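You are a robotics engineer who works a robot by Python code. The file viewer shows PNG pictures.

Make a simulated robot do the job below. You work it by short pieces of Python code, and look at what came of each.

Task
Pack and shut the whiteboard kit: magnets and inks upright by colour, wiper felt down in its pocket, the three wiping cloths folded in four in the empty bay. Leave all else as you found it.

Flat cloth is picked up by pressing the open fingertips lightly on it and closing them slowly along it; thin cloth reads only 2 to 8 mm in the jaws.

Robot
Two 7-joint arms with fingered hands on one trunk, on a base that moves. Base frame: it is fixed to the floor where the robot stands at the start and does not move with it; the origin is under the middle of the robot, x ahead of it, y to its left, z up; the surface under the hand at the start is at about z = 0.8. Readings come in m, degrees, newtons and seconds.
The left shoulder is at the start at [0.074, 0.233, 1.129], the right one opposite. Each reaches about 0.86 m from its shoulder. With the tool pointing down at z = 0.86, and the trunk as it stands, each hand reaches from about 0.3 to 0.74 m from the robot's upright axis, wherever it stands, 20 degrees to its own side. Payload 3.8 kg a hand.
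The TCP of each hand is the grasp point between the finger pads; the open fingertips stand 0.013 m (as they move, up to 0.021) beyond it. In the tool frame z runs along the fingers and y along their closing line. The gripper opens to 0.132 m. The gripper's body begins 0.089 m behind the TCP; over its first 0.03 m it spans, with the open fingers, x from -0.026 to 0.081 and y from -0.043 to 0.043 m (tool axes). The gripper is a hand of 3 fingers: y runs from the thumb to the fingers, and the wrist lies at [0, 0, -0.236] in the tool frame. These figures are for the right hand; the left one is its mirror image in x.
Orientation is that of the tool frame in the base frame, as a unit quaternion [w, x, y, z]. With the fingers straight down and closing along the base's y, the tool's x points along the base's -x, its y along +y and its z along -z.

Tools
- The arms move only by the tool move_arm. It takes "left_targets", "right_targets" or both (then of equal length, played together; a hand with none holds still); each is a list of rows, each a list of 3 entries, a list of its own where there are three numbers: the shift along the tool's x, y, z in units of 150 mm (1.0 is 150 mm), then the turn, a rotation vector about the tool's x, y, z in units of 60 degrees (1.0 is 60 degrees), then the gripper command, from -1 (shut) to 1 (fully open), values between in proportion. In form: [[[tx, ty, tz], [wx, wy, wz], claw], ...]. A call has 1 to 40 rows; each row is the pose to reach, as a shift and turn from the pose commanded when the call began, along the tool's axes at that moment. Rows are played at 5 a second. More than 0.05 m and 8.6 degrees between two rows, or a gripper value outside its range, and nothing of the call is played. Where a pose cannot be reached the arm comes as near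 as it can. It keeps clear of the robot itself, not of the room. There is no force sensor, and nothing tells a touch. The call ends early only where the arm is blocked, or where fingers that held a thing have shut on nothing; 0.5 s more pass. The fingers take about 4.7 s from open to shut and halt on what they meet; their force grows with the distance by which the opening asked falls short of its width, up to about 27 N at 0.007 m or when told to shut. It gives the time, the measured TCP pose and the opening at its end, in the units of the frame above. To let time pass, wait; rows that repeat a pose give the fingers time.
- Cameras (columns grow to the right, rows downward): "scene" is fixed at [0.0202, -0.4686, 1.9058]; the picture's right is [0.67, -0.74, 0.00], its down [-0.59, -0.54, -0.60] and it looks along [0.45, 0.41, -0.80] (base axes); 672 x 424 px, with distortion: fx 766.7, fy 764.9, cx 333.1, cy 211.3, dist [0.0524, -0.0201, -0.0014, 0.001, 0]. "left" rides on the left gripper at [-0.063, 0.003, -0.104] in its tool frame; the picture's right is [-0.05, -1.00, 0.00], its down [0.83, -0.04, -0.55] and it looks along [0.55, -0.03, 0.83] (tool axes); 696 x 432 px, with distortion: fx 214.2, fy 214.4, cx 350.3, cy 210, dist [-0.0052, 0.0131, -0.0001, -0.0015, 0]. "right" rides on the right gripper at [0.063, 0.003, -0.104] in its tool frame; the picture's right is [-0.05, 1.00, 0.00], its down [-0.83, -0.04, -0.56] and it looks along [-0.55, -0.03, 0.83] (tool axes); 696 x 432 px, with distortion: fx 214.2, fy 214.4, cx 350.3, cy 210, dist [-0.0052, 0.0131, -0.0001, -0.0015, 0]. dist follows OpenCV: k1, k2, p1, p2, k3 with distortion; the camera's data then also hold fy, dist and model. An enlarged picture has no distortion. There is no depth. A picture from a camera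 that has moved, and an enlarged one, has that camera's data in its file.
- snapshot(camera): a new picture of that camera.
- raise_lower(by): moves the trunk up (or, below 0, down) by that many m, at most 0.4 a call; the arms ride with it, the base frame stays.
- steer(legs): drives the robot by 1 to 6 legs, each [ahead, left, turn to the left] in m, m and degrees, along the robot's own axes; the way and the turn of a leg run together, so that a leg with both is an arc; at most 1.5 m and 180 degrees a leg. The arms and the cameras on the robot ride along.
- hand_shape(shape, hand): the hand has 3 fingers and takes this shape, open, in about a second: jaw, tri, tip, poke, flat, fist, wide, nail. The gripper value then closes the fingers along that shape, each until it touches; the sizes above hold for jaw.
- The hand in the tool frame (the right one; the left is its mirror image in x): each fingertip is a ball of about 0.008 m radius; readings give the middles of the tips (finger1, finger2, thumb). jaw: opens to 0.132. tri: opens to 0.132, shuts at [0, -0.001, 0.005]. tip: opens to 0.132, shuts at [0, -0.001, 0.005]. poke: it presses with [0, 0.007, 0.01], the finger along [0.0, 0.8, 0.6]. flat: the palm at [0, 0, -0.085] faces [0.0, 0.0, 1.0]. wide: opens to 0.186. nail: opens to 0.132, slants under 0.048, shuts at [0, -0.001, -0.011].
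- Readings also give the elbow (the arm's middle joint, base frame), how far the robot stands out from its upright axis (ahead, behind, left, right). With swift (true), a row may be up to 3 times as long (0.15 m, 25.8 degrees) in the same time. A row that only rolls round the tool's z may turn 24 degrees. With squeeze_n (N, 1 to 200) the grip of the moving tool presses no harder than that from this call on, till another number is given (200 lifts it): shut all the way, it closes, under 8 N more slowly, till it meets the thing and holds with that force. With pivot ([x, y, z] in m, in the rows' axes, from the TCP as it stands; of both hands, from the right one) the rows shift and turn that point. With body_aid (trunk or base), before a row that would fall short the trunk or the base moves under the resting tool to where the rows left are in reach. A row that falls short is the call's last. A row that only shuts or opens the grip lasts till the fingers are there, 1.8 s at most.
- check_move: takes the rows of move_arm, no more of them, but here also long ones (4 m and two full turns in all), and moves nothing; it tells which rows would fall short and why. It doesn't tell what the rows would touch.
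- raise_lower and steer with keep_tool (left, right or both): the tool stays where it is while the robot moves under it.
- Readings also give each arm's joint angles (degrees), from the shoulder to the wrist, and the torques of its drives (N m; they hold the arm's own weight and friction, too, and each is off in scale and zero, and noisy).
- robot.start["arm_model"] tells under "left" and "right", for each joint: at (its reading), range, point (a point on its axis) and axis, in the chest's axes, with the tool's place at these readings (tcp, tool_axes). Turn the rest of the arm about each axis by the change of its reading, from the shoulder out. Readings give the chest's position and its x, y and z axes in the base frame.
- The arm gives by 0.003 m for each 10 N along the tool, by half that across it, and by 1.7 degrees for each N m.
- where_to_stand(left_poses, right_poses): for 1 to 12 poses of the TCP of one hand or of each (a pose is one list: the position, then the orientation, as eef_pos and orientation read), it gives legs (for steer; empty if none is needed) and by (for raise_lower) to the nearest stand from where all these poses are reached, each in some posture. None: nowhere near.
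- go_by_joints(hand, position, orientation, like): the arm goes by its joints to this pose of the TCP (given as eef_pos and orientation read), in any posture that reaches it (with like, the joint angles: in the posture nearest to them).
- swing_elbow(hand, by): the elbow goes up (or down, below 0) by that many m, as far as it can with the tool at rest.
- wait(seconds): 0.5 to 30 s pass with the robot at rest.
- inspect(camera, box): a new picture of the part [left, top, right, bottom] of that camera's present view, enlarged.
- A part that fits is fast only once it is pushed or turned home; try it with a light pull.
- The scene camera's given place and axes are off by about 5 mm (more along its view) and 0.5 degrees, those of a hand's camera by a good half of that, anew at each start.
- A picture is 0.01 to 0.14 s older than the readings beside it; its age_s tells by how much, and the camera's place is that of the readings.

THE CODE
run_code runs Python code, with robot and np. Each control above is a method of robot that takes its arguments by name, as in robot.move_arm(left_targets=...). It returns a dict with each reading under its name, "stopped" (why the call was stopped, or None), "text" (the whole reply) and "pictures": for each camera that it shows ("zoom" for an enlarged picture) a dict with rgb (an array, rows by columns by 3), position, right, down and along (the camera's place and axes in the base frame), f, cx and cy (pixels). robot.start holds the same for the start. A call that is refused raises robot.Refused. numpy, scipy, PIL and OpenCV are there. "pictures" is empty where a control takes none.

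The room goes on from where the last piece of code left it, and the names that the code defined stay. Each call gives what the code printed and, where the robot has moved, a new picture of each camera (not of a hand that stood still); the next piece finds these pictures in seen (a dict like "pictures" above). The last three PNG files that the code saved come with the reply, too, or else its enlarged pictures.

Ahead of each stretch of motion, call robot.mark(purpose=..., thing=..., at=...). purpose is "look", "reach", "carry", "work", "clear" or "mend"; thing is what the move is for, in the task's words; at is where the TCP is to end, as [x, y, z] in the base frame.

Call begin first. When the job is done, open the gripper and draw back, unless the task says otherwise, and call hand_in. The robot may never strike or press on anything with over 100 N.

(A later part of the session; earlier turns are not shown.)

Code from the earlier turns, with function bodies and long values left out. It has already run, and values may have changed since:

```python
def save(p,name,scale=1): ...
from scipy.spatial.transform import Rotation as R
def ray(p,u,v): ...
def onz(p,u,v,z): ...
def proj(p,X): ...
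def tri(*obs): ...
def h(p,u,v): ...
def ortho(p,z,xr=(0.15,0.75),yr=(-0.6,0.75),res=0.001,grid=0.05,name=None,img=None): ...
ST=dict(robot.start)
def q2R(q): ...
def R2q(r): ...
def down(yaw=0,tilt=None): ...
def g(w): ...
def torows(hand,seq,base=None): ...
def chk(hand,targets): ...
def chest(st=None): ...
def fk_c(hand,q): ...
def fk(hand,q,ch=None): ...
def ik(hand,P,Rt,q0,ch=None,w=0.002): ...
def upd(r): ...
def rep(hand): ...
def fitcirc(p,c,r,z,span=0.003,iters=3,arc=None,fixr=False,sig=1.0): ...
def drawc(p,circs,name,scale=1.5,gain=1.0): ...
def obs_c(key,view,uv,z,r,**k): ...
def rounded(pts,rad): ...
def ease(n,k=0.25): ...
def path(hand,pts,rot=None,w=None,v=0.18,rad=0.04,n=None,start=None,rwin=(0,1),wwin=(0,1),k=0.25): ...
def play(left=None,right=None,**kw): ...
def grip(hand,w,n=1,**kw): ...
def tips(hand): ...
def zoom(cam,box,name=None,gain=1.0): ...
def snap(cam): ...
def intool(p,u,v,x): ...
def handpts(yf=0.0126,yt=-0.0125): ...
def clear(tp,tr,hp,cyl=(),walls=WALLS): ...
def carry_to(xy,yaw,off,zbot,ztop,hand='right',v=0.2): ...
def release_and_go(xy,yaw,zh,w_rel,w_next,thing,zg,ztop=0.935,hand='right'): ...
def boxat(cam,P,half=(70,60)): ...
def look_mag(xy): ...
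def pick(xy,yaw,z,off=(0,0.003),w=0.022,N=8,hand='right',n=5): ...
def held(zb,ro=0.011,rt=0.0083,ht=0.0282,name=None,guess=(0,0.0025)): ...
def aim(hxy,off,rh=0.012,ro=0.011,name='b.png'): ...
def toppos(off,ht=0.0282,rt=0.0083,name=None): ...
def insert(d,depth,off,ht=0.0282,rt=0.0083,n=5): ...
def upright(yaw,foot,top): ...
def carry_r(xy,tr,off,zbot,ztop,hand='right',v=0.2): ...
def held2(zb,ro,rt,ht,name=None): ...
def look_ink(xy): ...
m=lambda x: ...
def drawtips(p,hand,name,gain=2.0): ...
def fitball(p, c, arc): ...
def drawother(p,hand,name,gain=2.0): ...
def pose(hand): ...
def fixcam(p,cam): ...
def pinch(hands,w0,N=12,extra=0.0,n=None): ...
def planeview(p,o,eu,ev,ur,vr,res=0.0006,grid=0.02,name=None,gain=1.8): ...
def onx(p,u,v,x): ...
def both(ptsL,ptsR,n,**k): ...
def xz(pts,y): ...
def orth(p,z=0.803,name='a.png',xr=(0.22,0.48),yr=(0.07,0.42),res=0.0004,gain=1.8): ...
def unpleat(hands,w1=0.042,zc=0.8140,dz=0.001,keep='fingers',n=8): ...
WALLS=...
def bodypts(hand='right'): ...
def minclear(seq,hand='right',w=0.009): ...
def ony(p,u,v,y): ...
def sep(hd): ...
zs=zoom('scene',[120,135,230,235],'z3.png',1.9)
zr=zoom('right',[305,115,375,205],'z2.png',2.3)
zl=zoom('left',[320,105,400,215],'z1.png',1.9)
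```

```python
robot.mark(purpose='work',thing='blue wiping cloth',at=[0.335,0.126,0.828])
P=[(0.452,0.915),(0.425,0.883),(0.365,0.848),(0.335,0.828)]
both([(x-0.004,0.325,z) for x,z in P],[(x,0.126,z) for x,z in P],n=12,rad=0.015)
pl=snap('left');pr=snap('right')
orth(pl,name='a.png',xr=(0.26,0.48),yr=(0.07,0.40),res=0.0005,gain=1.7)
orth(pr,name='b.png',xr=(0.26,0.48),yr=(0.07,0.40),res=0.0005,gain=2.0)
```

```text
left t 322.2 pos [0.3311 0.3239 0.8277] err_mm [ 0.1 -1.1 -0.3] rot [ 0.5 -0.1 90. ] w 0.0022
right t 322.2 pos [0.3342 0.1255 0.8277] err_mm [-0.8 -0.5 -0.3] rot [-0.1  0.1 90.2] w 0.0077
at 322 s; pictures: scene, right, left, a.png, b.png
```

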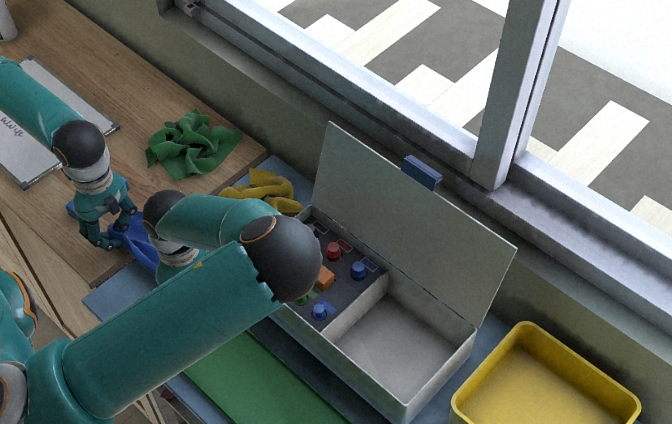

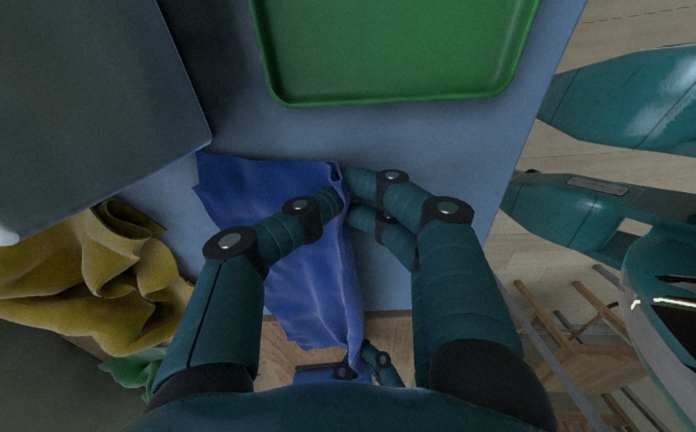

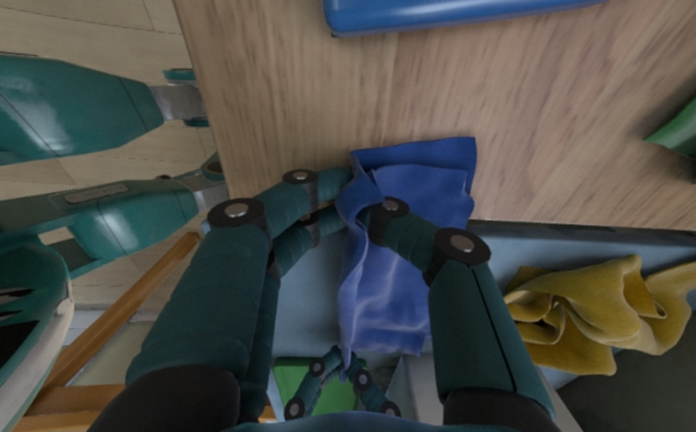

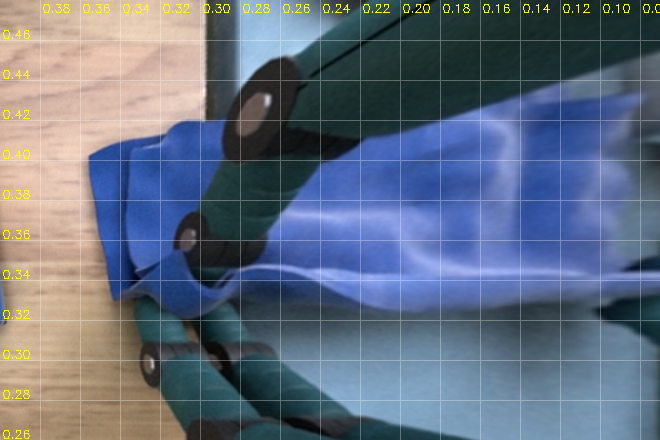

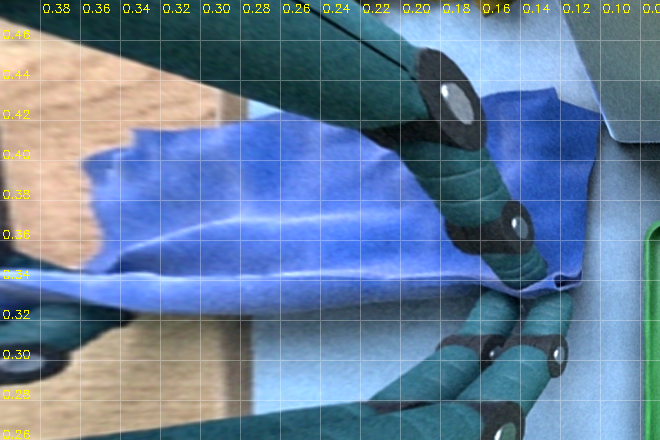

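```python
robot.mark(purpose='clear',thing='blue wiping cloth',at=[0.36,0.225,0.885])
seq={}
for hd in('left','right'):
    p0,r0=pose(hd)
    s=[(p0+[-0.004,0,0],r0,g(0.02)),(p0+[-0.012,0,0.003],r0,g(0.028)),(p0+[-0.028,0,0.006],r0,g(0.028)),(p0+[-0.046,0,0.012],r0,g(0.028)),(p0+[-0.058,0,0.03],r0,g(0.028))]
    if hd=='left': s+=path(hd,[p0+[-0.055,0.02,0.07],(0.34,0.43,0.92)],w=0.04,start=s[-1],rad=0.03,n=8)
    else: s+=path(hd,[p0+[-0.045,0.01,0.07],(0.36,0.222,0.895)],rot=down(2),w=0.078,start=s[-1],rad=0.03,n=14)
    seq[hd]=s
play(**seq)
pl=snap('left');pr=snap('right')
orth(pl,name='a.png',xr=(0.26,0.48),yr=(0.07,0.40),res=0.0005,gain=1.7,z=0.805)
orth(pr,name='b.png',xr=(0.26,0.48),yr=(0.07,0.40),res=0.0005,gain=2.0,z=0.805)
```

```text
left t 326.4 pos [0.3396 0.4306 0.9197] err_mm [-0.4  0.6 -0.3] rot [ 0.3 -0.  90.2] w 0.0391
right t 326.4 pos [0.3606 0.2222 0.8953] err_mm [0.6 0.2 0.3] rot [0.1 0.1 1.8] w 0.078
at 326 s; pictures: scene, right, left, a.png, b.png
```

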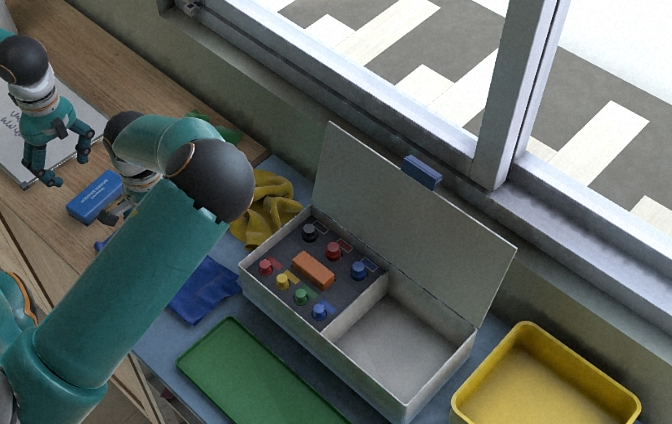

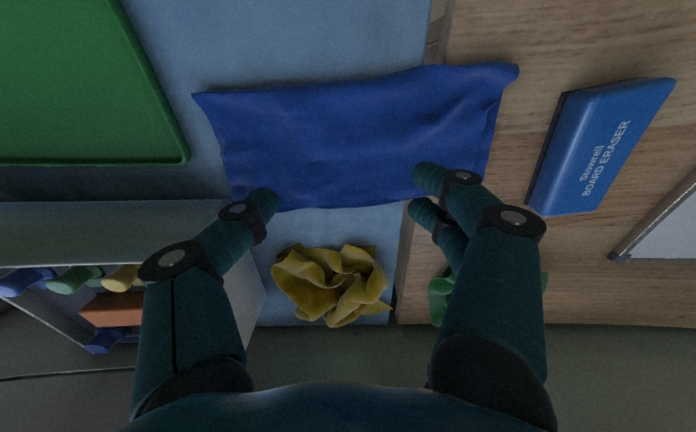

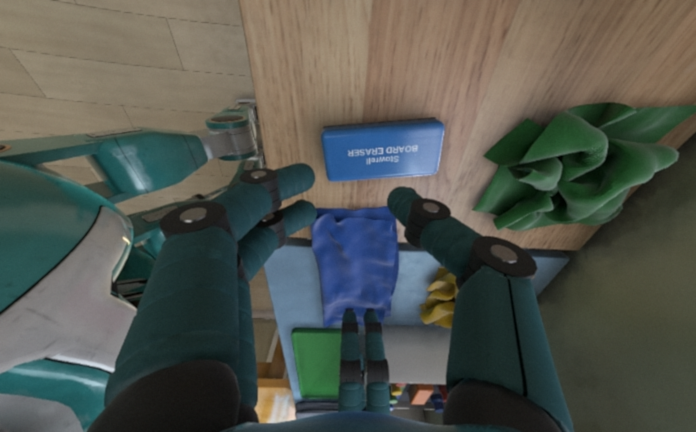

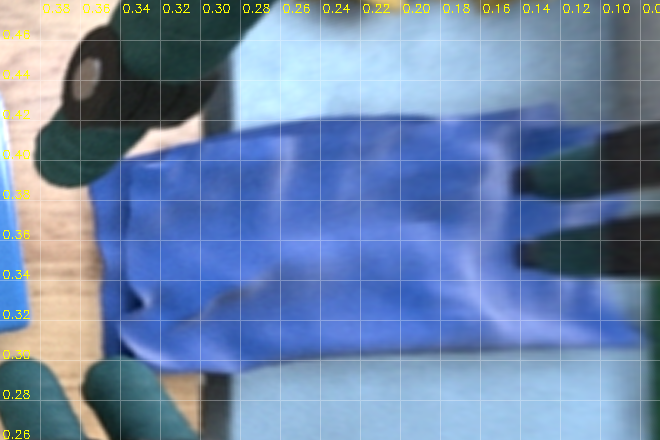

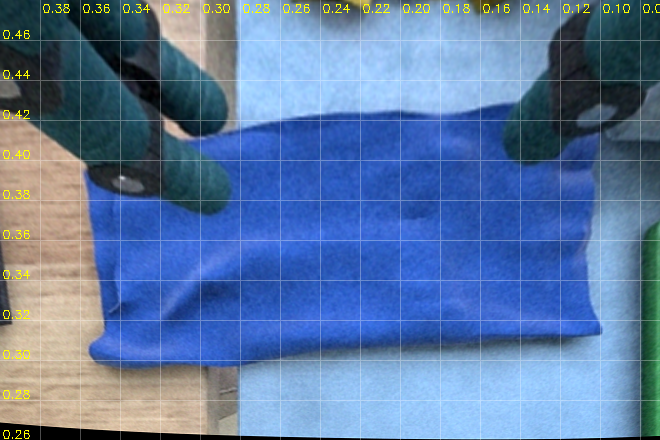

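```python
print(ST['right_fingertips'])
robot.mark(purpose='reach',thing='blue wiping cloth',at=[0.362,0.225,0.812])
play(right=path('right',[(0.362,0.225,0.84),(0.362,0.225,0.8125)],rot=down(4),w=0.078,n=5,rad=0.01))
print(ST['right_fingertips'],ST['right_joint torques'])
pr=snap('right');orth(pr,name='b.png',xr=(0.26,0.48),yr=(0.07,0.40),res=0.0005,gain=2.0,z=0.805)
```

```text
[[0.0119, 0.0467, 0.0055], [-0.0125, 0.0468, 0.0066], [0.0, -0.0477, 0.0032]]
right t 327.9 pos [0.3624 0.2254 0.8152] err_mm [0.4 0.4 2.7] rot [ 0.5 -0.3  3.7] w 0.0772
[[0.0113, 0.0458, 0.0048], [-0.0116, 0.0463, 0.0046], [0.0, -0.0477, 0.0032]] [12.74, 4.14, 2.51, -0.97, -0.05, -0.18, -0.07]
at 328 s; pictures: scene, right, b.png
```

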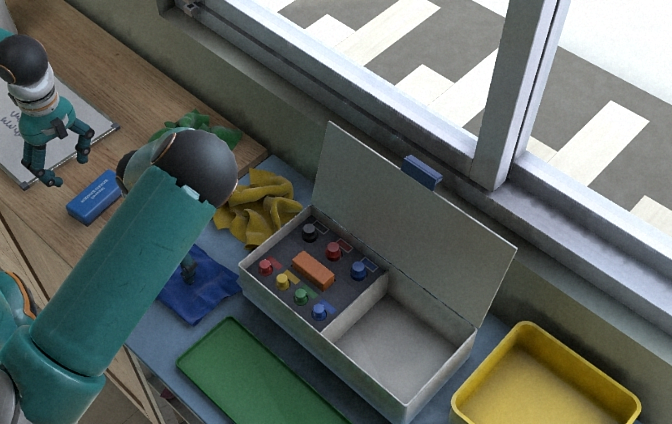

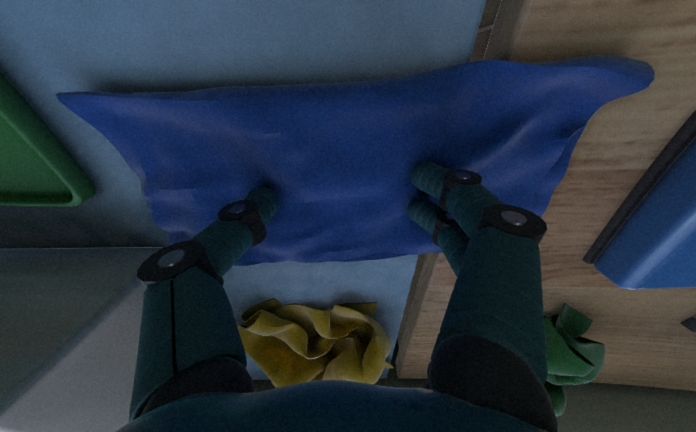

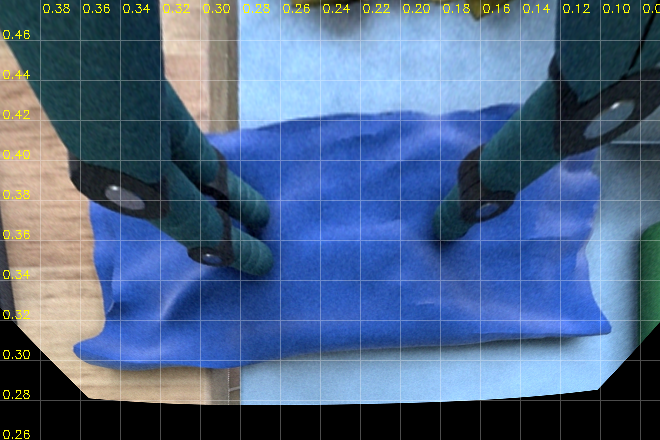

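```python
robot.mark(purpose='work',thing='blue wiping cloth',at=[0.362,0.225,0.87])
p0,r0=pose('right')
ws=np.linspace(0.078,0.010,14)
s=[(p0+[0,0,-0.0012*min(1,(i+1)/2)-0.0006*i/13],r0,g(w)) for i,w in enumerate(ws)]+[(p0+[0,0,-0.0018],r0,-1.0)]
play(right=s,squeeze_n=14)
print(sep('right'),ST['right_fingertips'])
pr=snap('right');save(np.clip(pr['rgb']*2.0,0,255).astype(np.uint8),'r.png')
zl=zoom('left',[280,190,440,350],'z1.png',1.7)
```

```text
right t 333.2 pos [0.3624 0.2267 0.8139] err_mm [0.  1.3 0.5] rot [ 0.3 -0.5  3.7] w 0.0122
0.0193 [[0.0118, 0.0107, 0.004], [-0.0119, 0.0102, 0.0034], [0.0003, -0.0088, 0.0026]]
at 333 s; pictures: scene, right, r.png, z1.png
```

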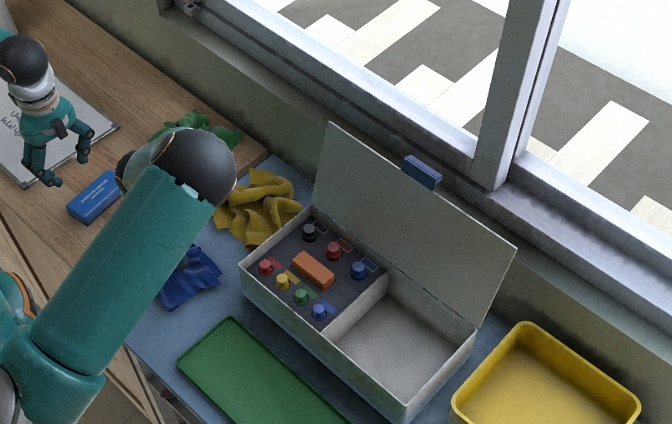

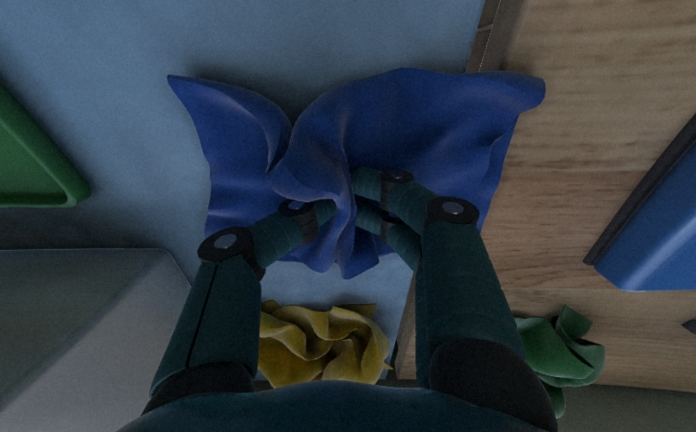

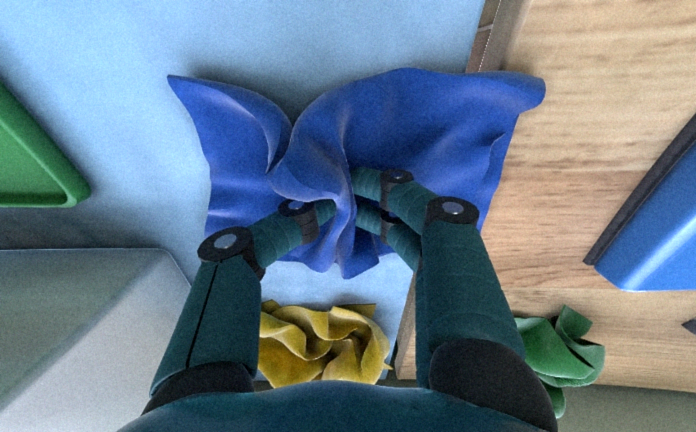

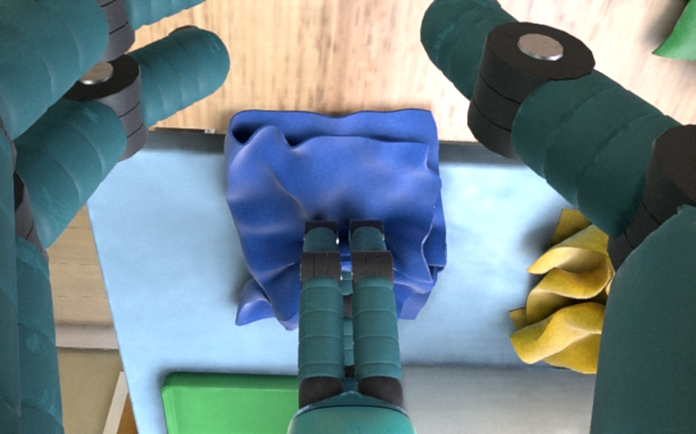

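```python
orth(pr,name='b.png',xr=(0.26,0.48),yr=(0.07,0.40),res=0.0005,gain=2.0,z=0.805)
robot.mark(purpose='carry',thing='blue wiping cloth',at=[0.38,0.2,0.97])
play(right=path('right',[(0.362,0.226,0.90),(0.372,0.215,0.955)],rot=down(2),n=7))
print(sep('right'))
pr=snap('right');save(np.clip(pr['rgb']*2.0,0,255).astype(np.uint8),'r.png')
zl=zoom('left',[270,230,430,400],'z1.png',1.9)
```

```text
right t 335.0 pos [0.372  0.2144 0.9527] err_mm [ 0.  -0.6 -2.3] rot [-0.5  0.3  2.6] w 0.0082
0.0179
at 335 s; pictures: scene, right, b.png, r.png, z1.png
```

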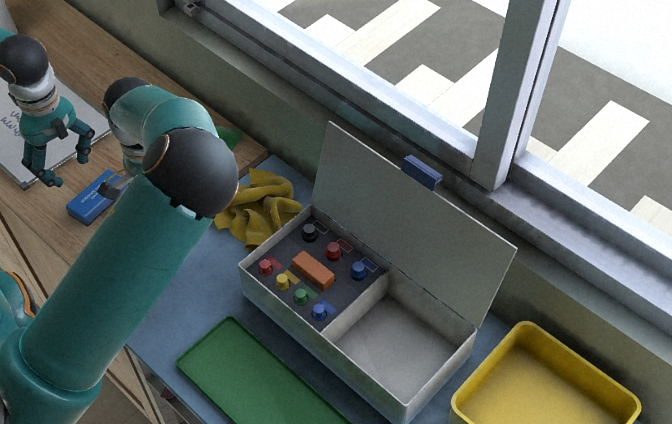

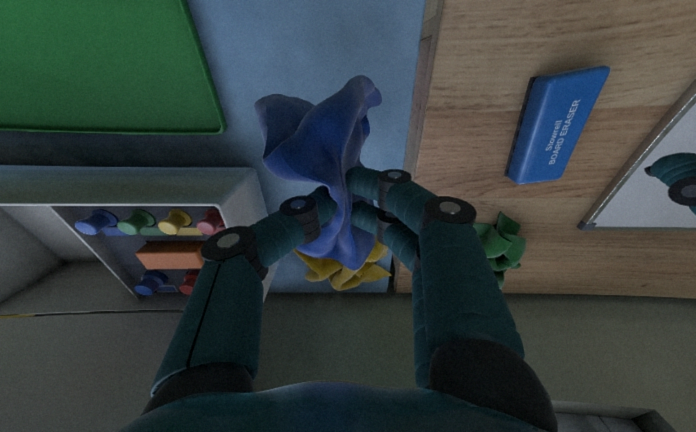

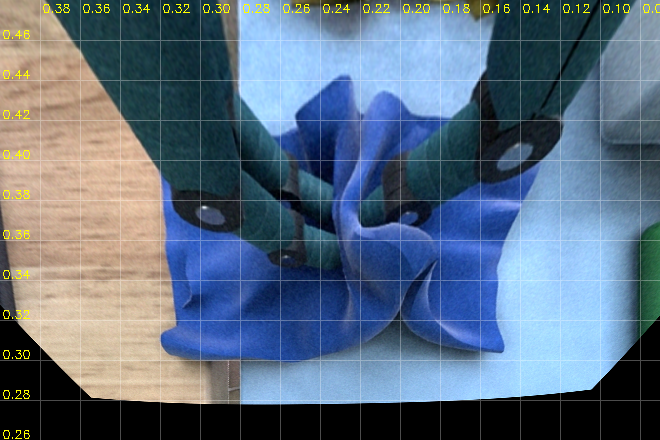

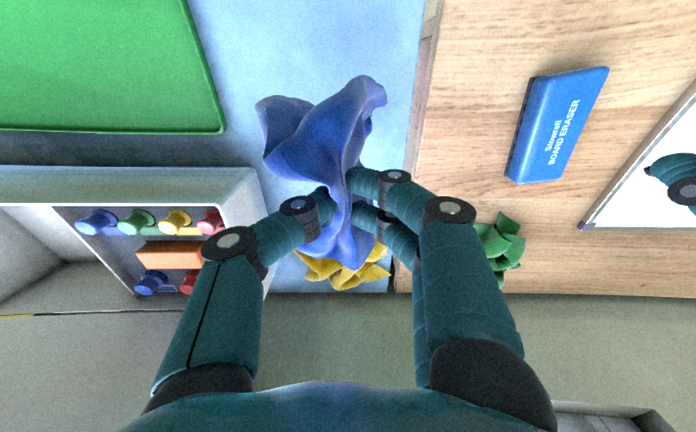

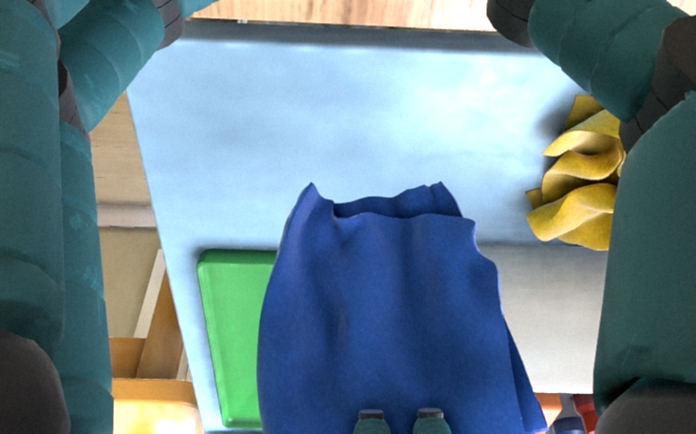

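```python
robot.mark(purpose='carry',thing='blue wiping cloth',at=[0.494,-0.18,0.83])
play(right=path('right',[(0.40,0.17,0.99),(0.492,0.02,0.99),(0.493,-0.035,0.98)],rot=down(0),v=0.16))
print(sep('right'))
zs=zoom('scene',[240,200,440,390],'z3.png',1.7)
pr=snap('right');save(np.clip(pr['rgb']*2.0,0,255).astype(np.uint8),'r.png')
zl=zoom('left',[300,320,440,430],'z1.png',1.9)
```

```text
right t 338.5 pos [ 0.4922 -0.0365  0.9794] err_mm [-0.8 -1.5 -0.6] rot [ 0.  -0.1 -0.5] w 0.0082
0.0179
at 339 s; pictures: scene, right, z3.png, r.png, z1.png
```

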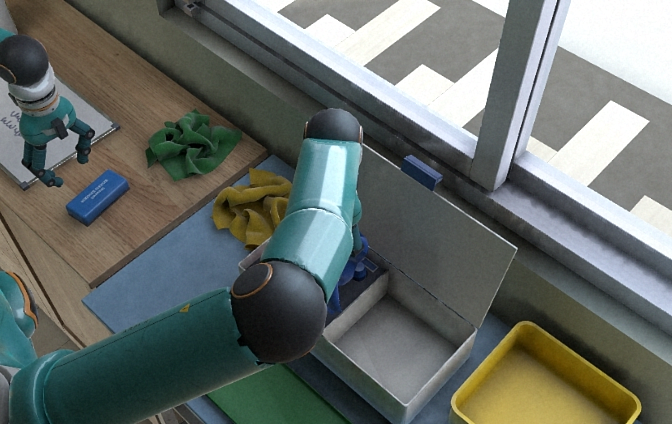

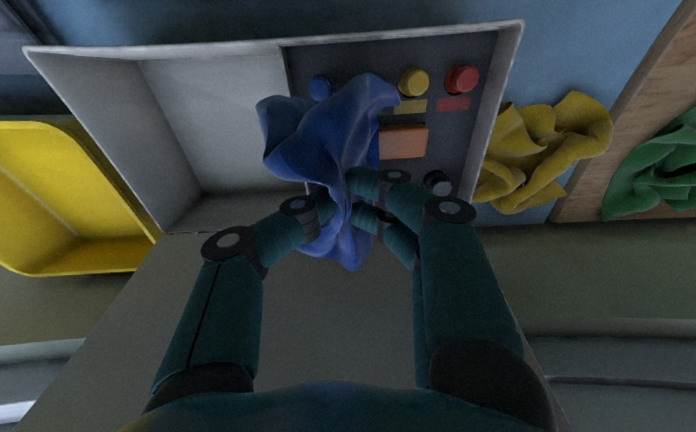

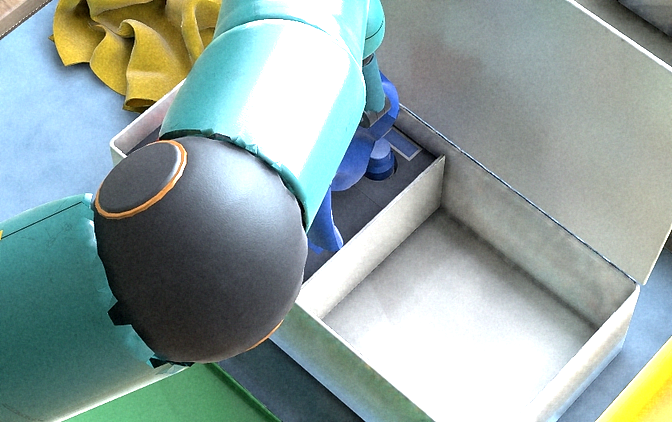

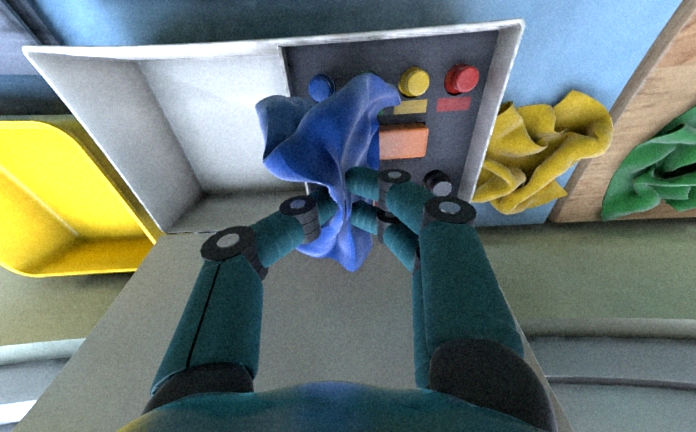

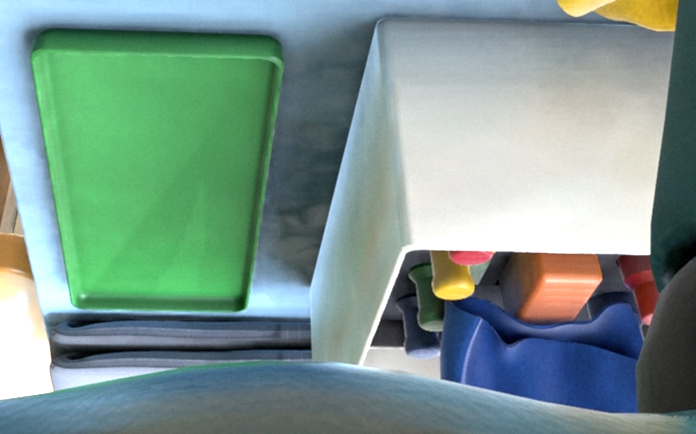

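```python
s=path('right',[(0.495,-0.068,0.932),(0.495,-0.125,0.888),(0.495,-0.182,0.832)],rot=down(0),v=0.10,rad=0.015)
print(minclear(s,'right',0.008))
play(right=s)
pr=snap('right');save(np.clip(pr['rgb']*2.0,0,255).astype(np.uint8),'r.png')
zs=zoom('scene',[300,260,480,420],'z3.png',1.7)
```

```text
(np.float64(0.0132), 6, 14)
right t 342.4 pos [ 0.4948 -0.1811  0.8323] err_mm [-0.2  0.9  0.3] rot [-0.2  0.1  0.1] w 0.0082
at 342 s; pictures: scene, right, r.png, z3.png
```

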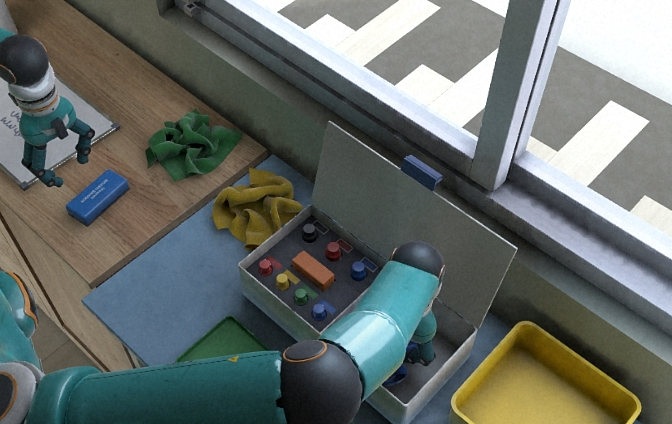

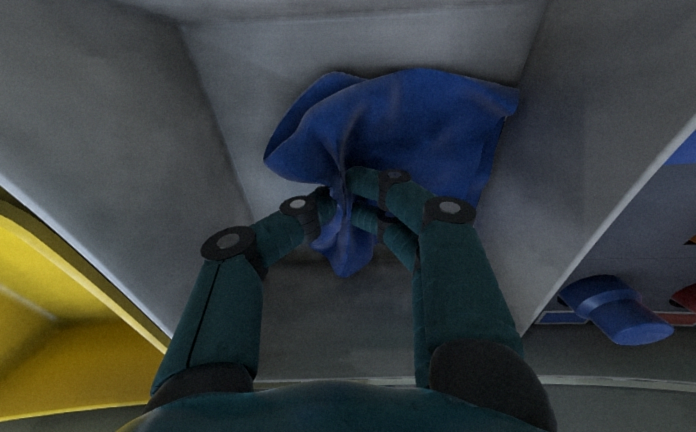

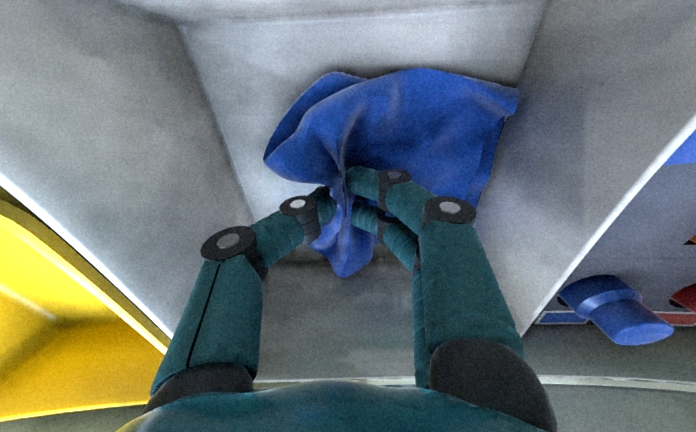

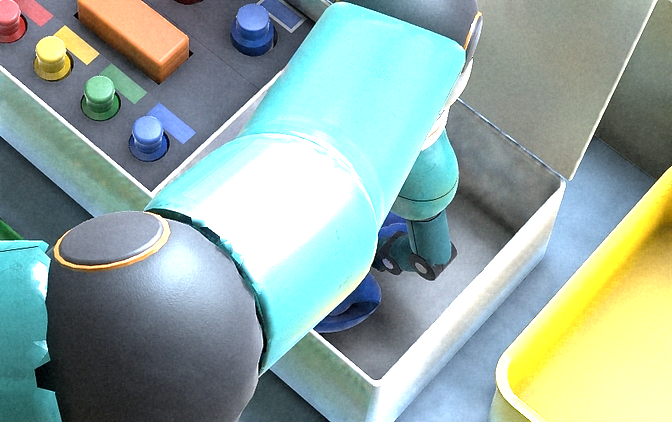

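```python
robot.mark(purpose='clear',thing='blue wiping cloth',at=[0.47,-0.2,0.95])
p0,r0=pose('right')
s=[(p0+[0,-0.001,0.002],r0,g(0.02)),(p0+[0,-0.003,0.008],r0,g(0.028))]
s+=path('right',[(0.495,-0.189,0.858),(0.495,-0.212,0.888),(0.494,-0.230,0.925),(0.48,-0.2,0.96)],start=s[-1],v=0.10,rad=0.01)
print(minclear(s,'right',0.028))
play(right=s)
pr=snap('right');save(np.clip(pr['rgb']*2.0,0,255).astype(np.uint8),'r.png')
orth(pr,name='b.png',xr=(0.40,0.59),yr=(-0.27,-0.07),res=0.0003,gain=2.2,z=0.812)
```

```text
(np.float64(-0.0037), 5, 12)
right t 345.1 pos [ 0.4795 -0.2005  0.9604] err_mm [-0.5 -0.5  0.4] rot [-0.2  0.1  0. ] w 0.0287
at 345 s; pictures: scene, right, r.png, b.png
```

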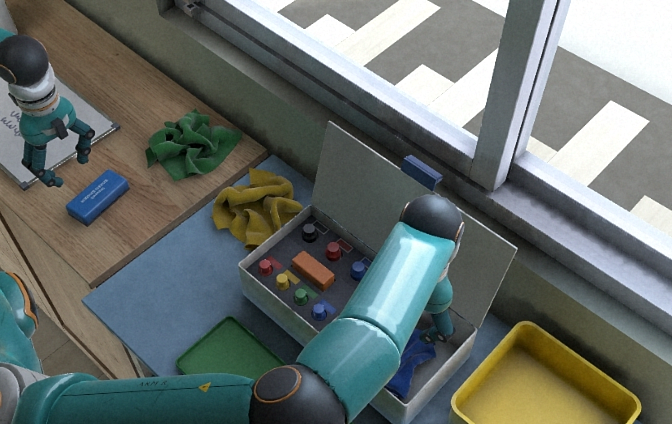

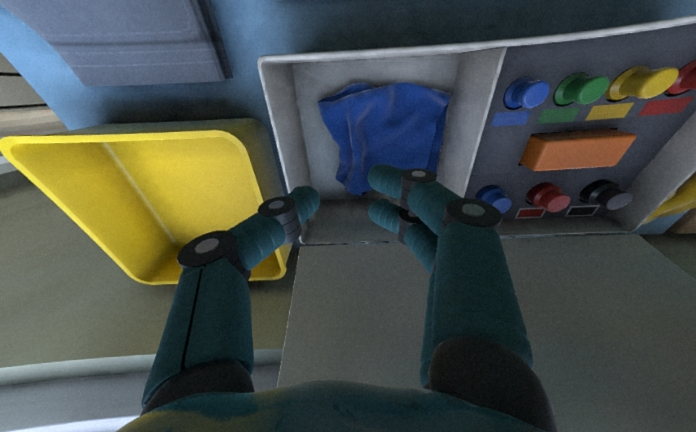

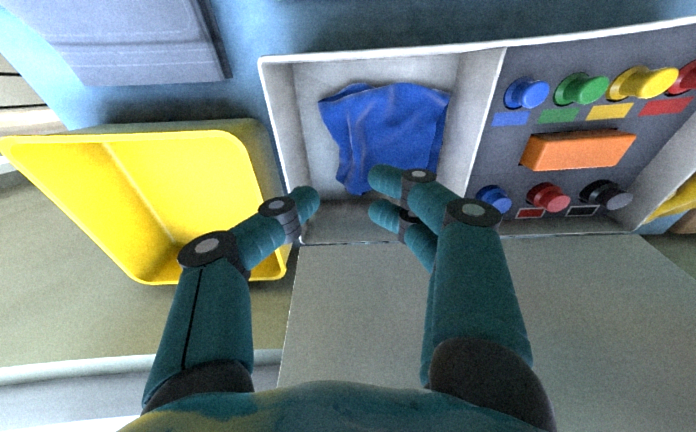

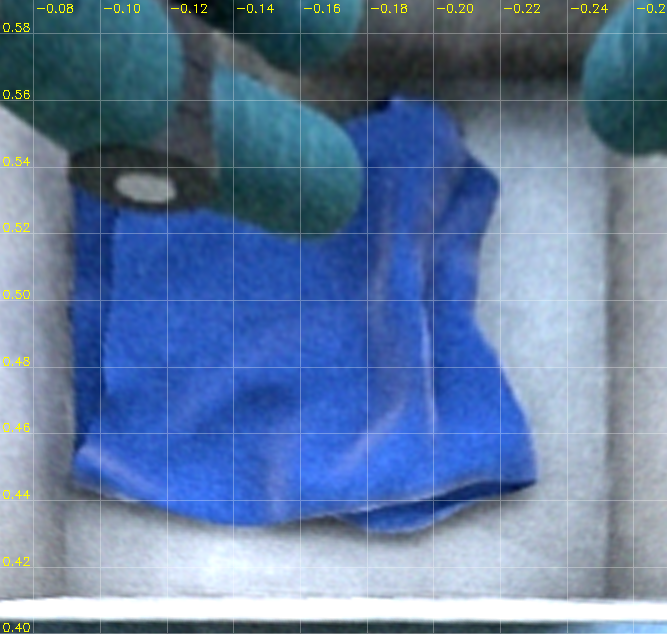

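```python
zr=zoom('right',[300,65,470,205],'z2.png',2.3)
zy=zoom('scene',[200,155,320,255],'z3.png',1.6)
zg=zoom('scene',[135,95,255,195],'z1.png',1.6)
```

```text
at 345 s; pictures: z2.png, z3.png, z1.png
```

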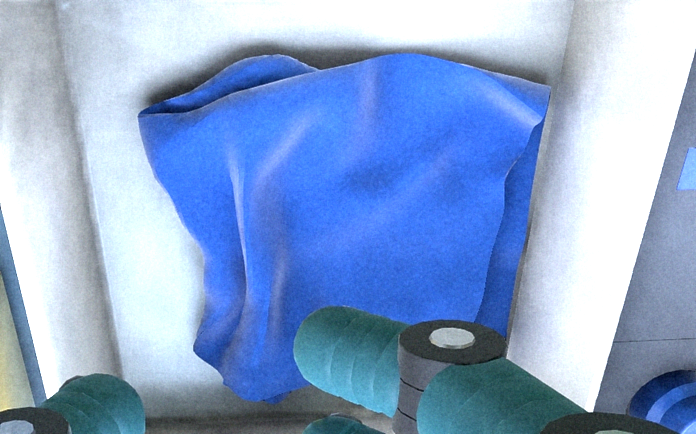

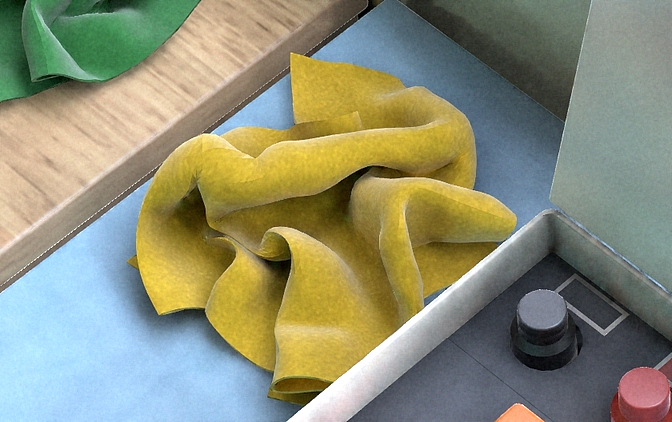

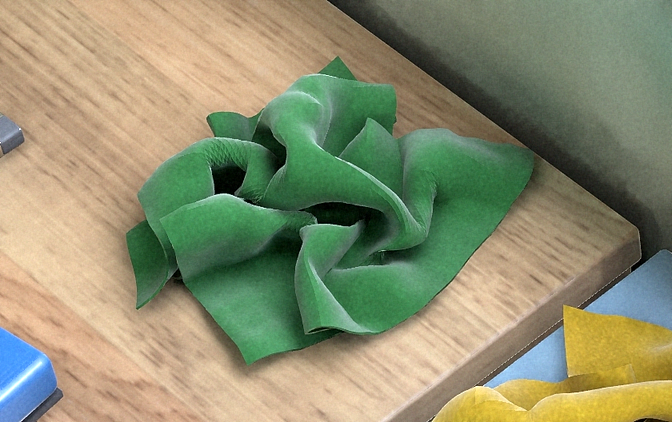

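```python
robot.mark(purpose='reach',thing='yellow wiping cloth',at=[0.47,0.26,0.89])
sR=path('right',[(0.46,-0.05,0.97),(0.43,0.10,0.94)],rot=down(90),w=0.039,n=17)
sL=path('left',[(0.47,0.275,0.89)],rot=down(90),w=0.039,n=14)
play(left=sL,right=sR)
pl=snap('left');pr=snap('right')
zl=zoom('left',[300,150,560,330],'z1.png',1.6)
zr=zoom('right',[160,160,380,310],'z2.png',1.9)
```

```text
left t 348.8 pos [0.4697 0.2748 0.89  ] err_mm [-0.3 -0.2  0. ] rot [ 0.1 -0.1 90. ] w 0.0391
right t 348.8 pos [0.4298 0.0996 0.9401] err_mm [-0.2 -0.4  0.1] rot [-0.1 -0.1 90.3] w 0.0372
at 349 s; pictures: scene, right, left, z1.png, z2.png
```

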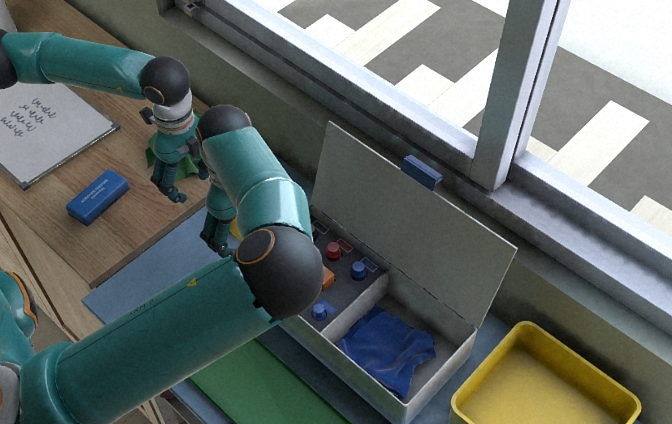

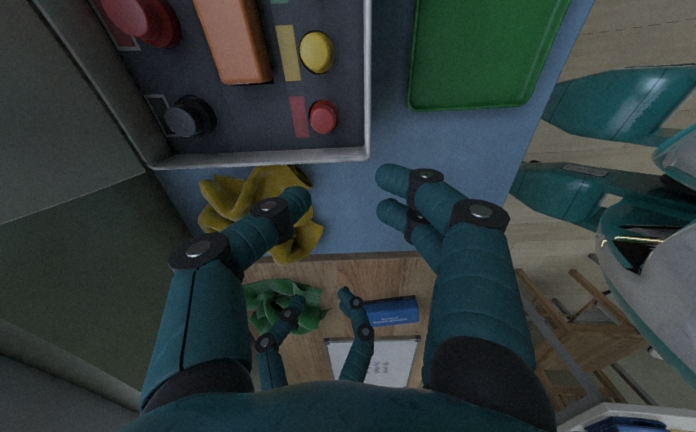

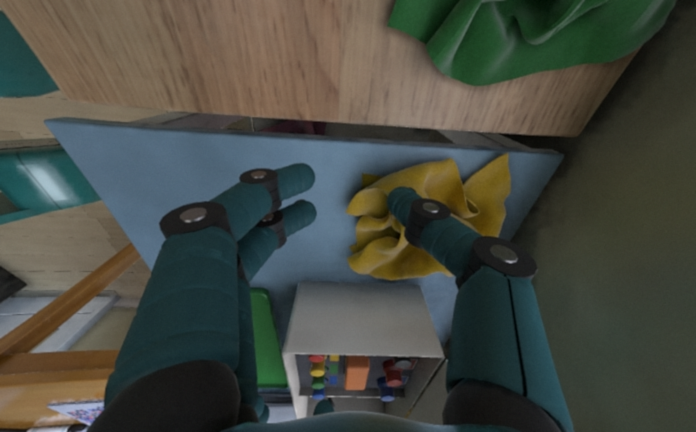

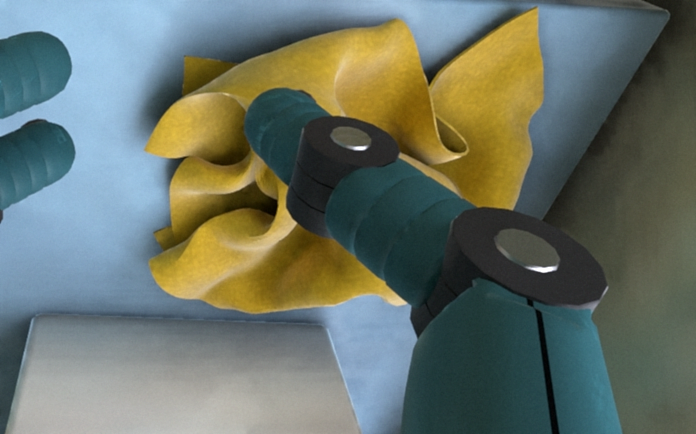

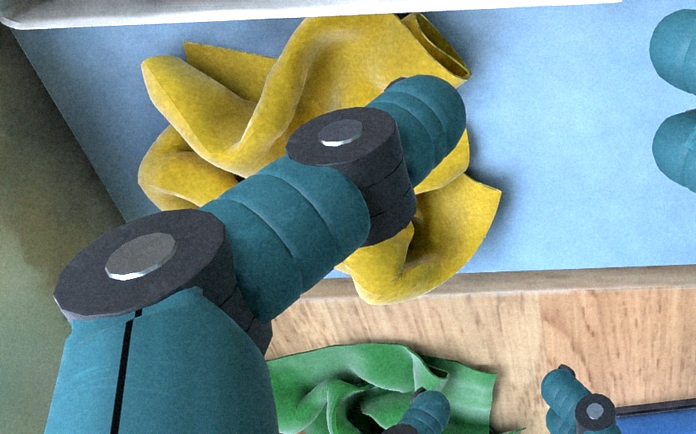

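```python
orth(zl,name='a.png',xr=(0.45,0.67),yr=(0.09,0.31),res=0.0003,gain=1.6)
orth(zy,name='b.png',xr=(0.45,0.67),yr=(0.09,0.31),res=0.0003,gain=1.6)
print('farL',tri((zl,537,9),(zy,290,53)))
print('nearL',tri((zl,185,57),(zy,130,262)))
print('tip',tri((zl,147,151),(zy,160,314),(zr,501,191)))
print('loop',tri((zl,467,152),(zy,359,113)))
print('farR',onz(zr,185,42,0.803))
print(WALLS)
print([ (j['range']) for j in robot.start['arm_model']['left']['joints']] if 'joints' in robot.start['arm_model']['left'] else robot.start['arm_model']['left'].keys())
```

```text
farL (array([0.6098, 0.2799, 0.8075]), [0.0002, 0.0002])
nearL (array([0.4843, 0.2506, 0.8007]), [0.0017, 0.0017])
tip (array([0.4689, 0.2131, 0.8138]), [0.0004, 0.0019, 0.002])
loop (array([0.5991, 0.2242, 0.8203]), [0.0, 0.0])
farR [0.5933 0.1365 0.803 ]
[((0.407, -0.255, 0.8), (0.4115, 0.095, 0.892)), ((0.41, 0.0905, 0.8), (0.58, 0.095, 0.892)), ((0.41, -0.085, 0.8), (0.58, -0.0805, 0.878)), ((0.573, -0.255, 0.8), (0.58, 0.095, 0.895)), ((0.41, -0.08, 0.8), (0.58, 0.095, 0.886)), ((0.41, -0.255, 0.8), (0.58, -0.251, 0.892)), ((0.41, -0.255, 0.8), (0.58, 0, 0.805)), ((np.float64(0.577), -0.255, np.float64(0.895)), (0.62, 0.095, np.float64(0.905))), ((np.float64(0.5793999999999999), -0.255, np.float64(0.905)), (0.62, 0.095, np.float64(0.915))), ((np.float64(0.5818), -0.255, np.float64(0.915)), (0.62, 0.095, np.float64(0.925))), ((np.float64(0.5841999999999999), -0.255, np.float64(0.925)), (0.62, 0.095, np.float64(0.935))), ((np.float64(0.5866), -0.255, np.float64(0.935)), (0.62, 0.095, np.float64(0.9450000000000001))), ((np.float64(0.589), -0.255, np.float64(0.9450000000000001)), (0.62, 0.095, np.float64(0.9550000000000001))), ((np.float64(0.5913999999999999), -0.255, np.float64(0.9550000000000001)), (0.62, 0.095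, np.float64(0.9650000000000001))), ((np.float64(0.5938), -0.255, np.float64(0.9650000000000001)), (0.62, 0.095, np.float64(0.9750000000000001))), ((np.float64(0.5962), -0.255, np.float64(0.9750000000000001)), (0.62, 0.095, np.float64(0.9850000000000001))), ((np.float64(0.5986), -0.255, np.float64(0.9850000000000001)), (0.62, 0.095, np.float64(0.9950000000000001))), ((np.float64(0.601), -0.255, np.float64(0.9950000000000001)), (0.62, 0.095, np.float64(1.0050000000000001))), ((np.float64(0.6033999999999999), -0.255, np.float64(1.0050000000000001)), (0.62, 0.095, np.float64(1.0150000000000001))), ((np.float64(0.6058), -0.255, np.float64(1.0150000000000001)), (0.62, 0.095, np.float64(1.0250000000000001))), ((np.float64(0.6082), -0.255, np.float64(1.0250000000000001)), (0.62, 0.095, np.float64(1.0350000000000001))), ((np.float64(0.6106), -0.255, np.float64(1.0350000000000001)), (0.62, 0.095, np.float64(1.0450000000000002))), ((np.float64(0.613), -0.255, np.float64(1.0450000000000002)), (0.62, 0.095, np.float64(1.0550000000000002))), ((np.float64(0.6154), -0.255, np.float64(1.0550000000000002)), (0.62, 0.095, np.float64(1.0650000000000002)))]
dict_keys(['at', 'range', 'point', 'axis', 'slides', 'tcp', 'tool_axes'])
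at 349 s; pictures: a.png, b.png
```

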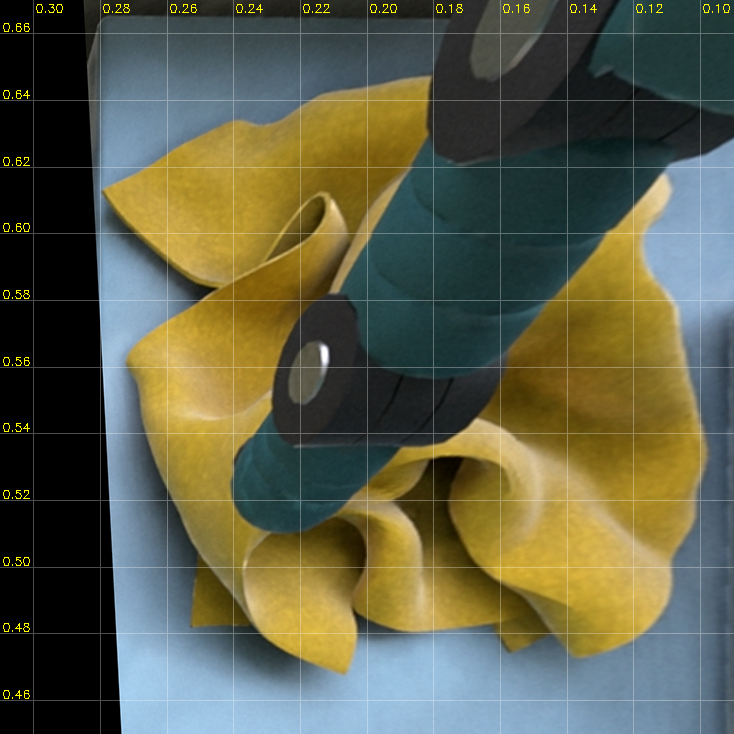

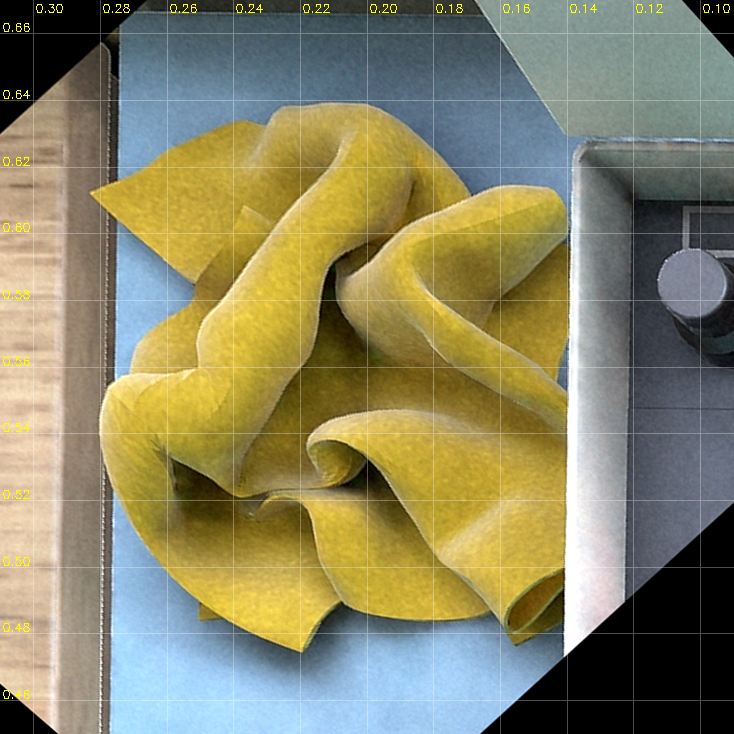

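```python
zl1=zoom('left',[338,160,428,240],'z1.png',1.7)
zl2=zoom('left',[335,215,425,290],'z2.png',1.7)
zl3=zoom('left',[420,145,520,230],'z3.png',1.7)
```

```text
at 349 s; pictures: z1.png, z2.png, z3.png
```

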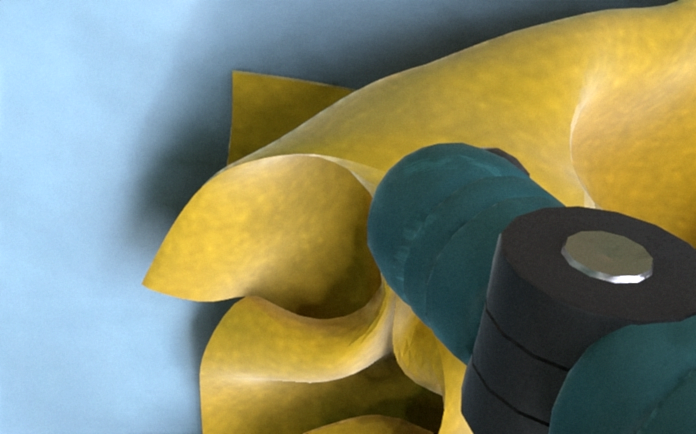

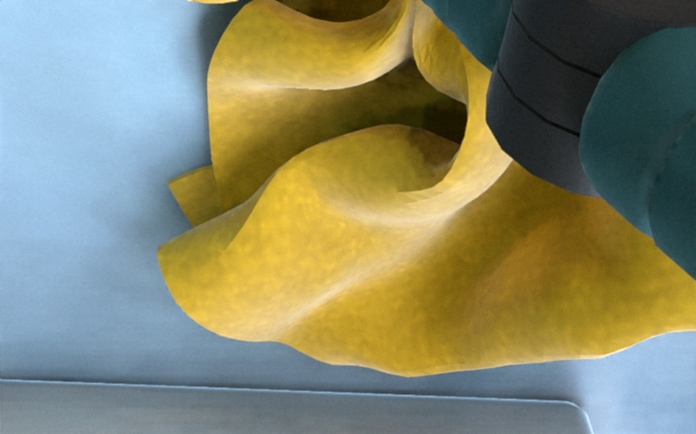

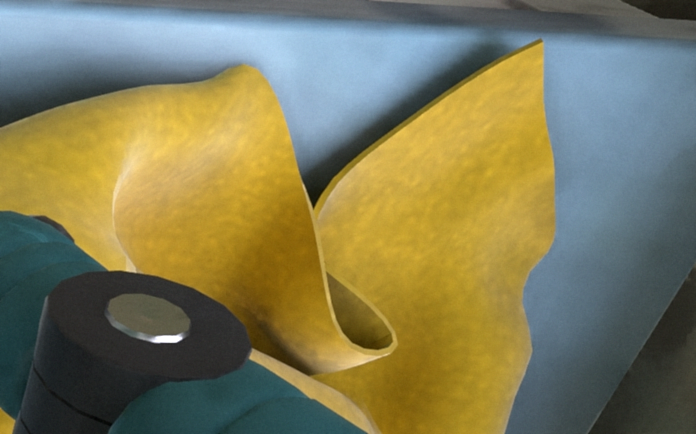

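```python
def tcp_for(contact,rot,tip,lift=0.0):
    return np.array([contact[0],contact[1],0.801+0.001+0.008+lift])-rot.apply(tip)
rD=down(115)*R.from_rotvec([6,0,0],degrees=True)*R.from_rotvec([0,-3,0],degrees=True)
tipD=np.array(ST['left_fingertips'][1]);print(tipD)
robot.mark(purpose='reach',thing='yellow wiping cloth',at=tcp_for((0.488,0.2465),rD,tipD).round(3).tolist())
play(left=path('left',[tcp_for((0.486,0.248),rD,tipD,0.028)],rot=rD,n=5))
print(tips('left'))
zl1=zoom('left',[250,120,450,290],'z1.png',1.7)
orth(zl1,name='a.png',xr=(0.45,0.55),yr=(0.20,0.30),res=0.0002,gain=1.7,z=0.802)
```

```text
[0.0115 0.028  0.0043]
left t 350.2 pos [0.5066 0.2696 0.845 ] err_mm [ 0.6 -0.2 -0.8] rot [ -0.7  -7.5 115.2] w 0.0391
[[0.4776 0.2684 0.8372]
 [0.4866 0.2477 0.8374]
 [0.5328 0.2822 0.8444]]
at 350 s; pictures: scene, left, z1.png, a.png
```

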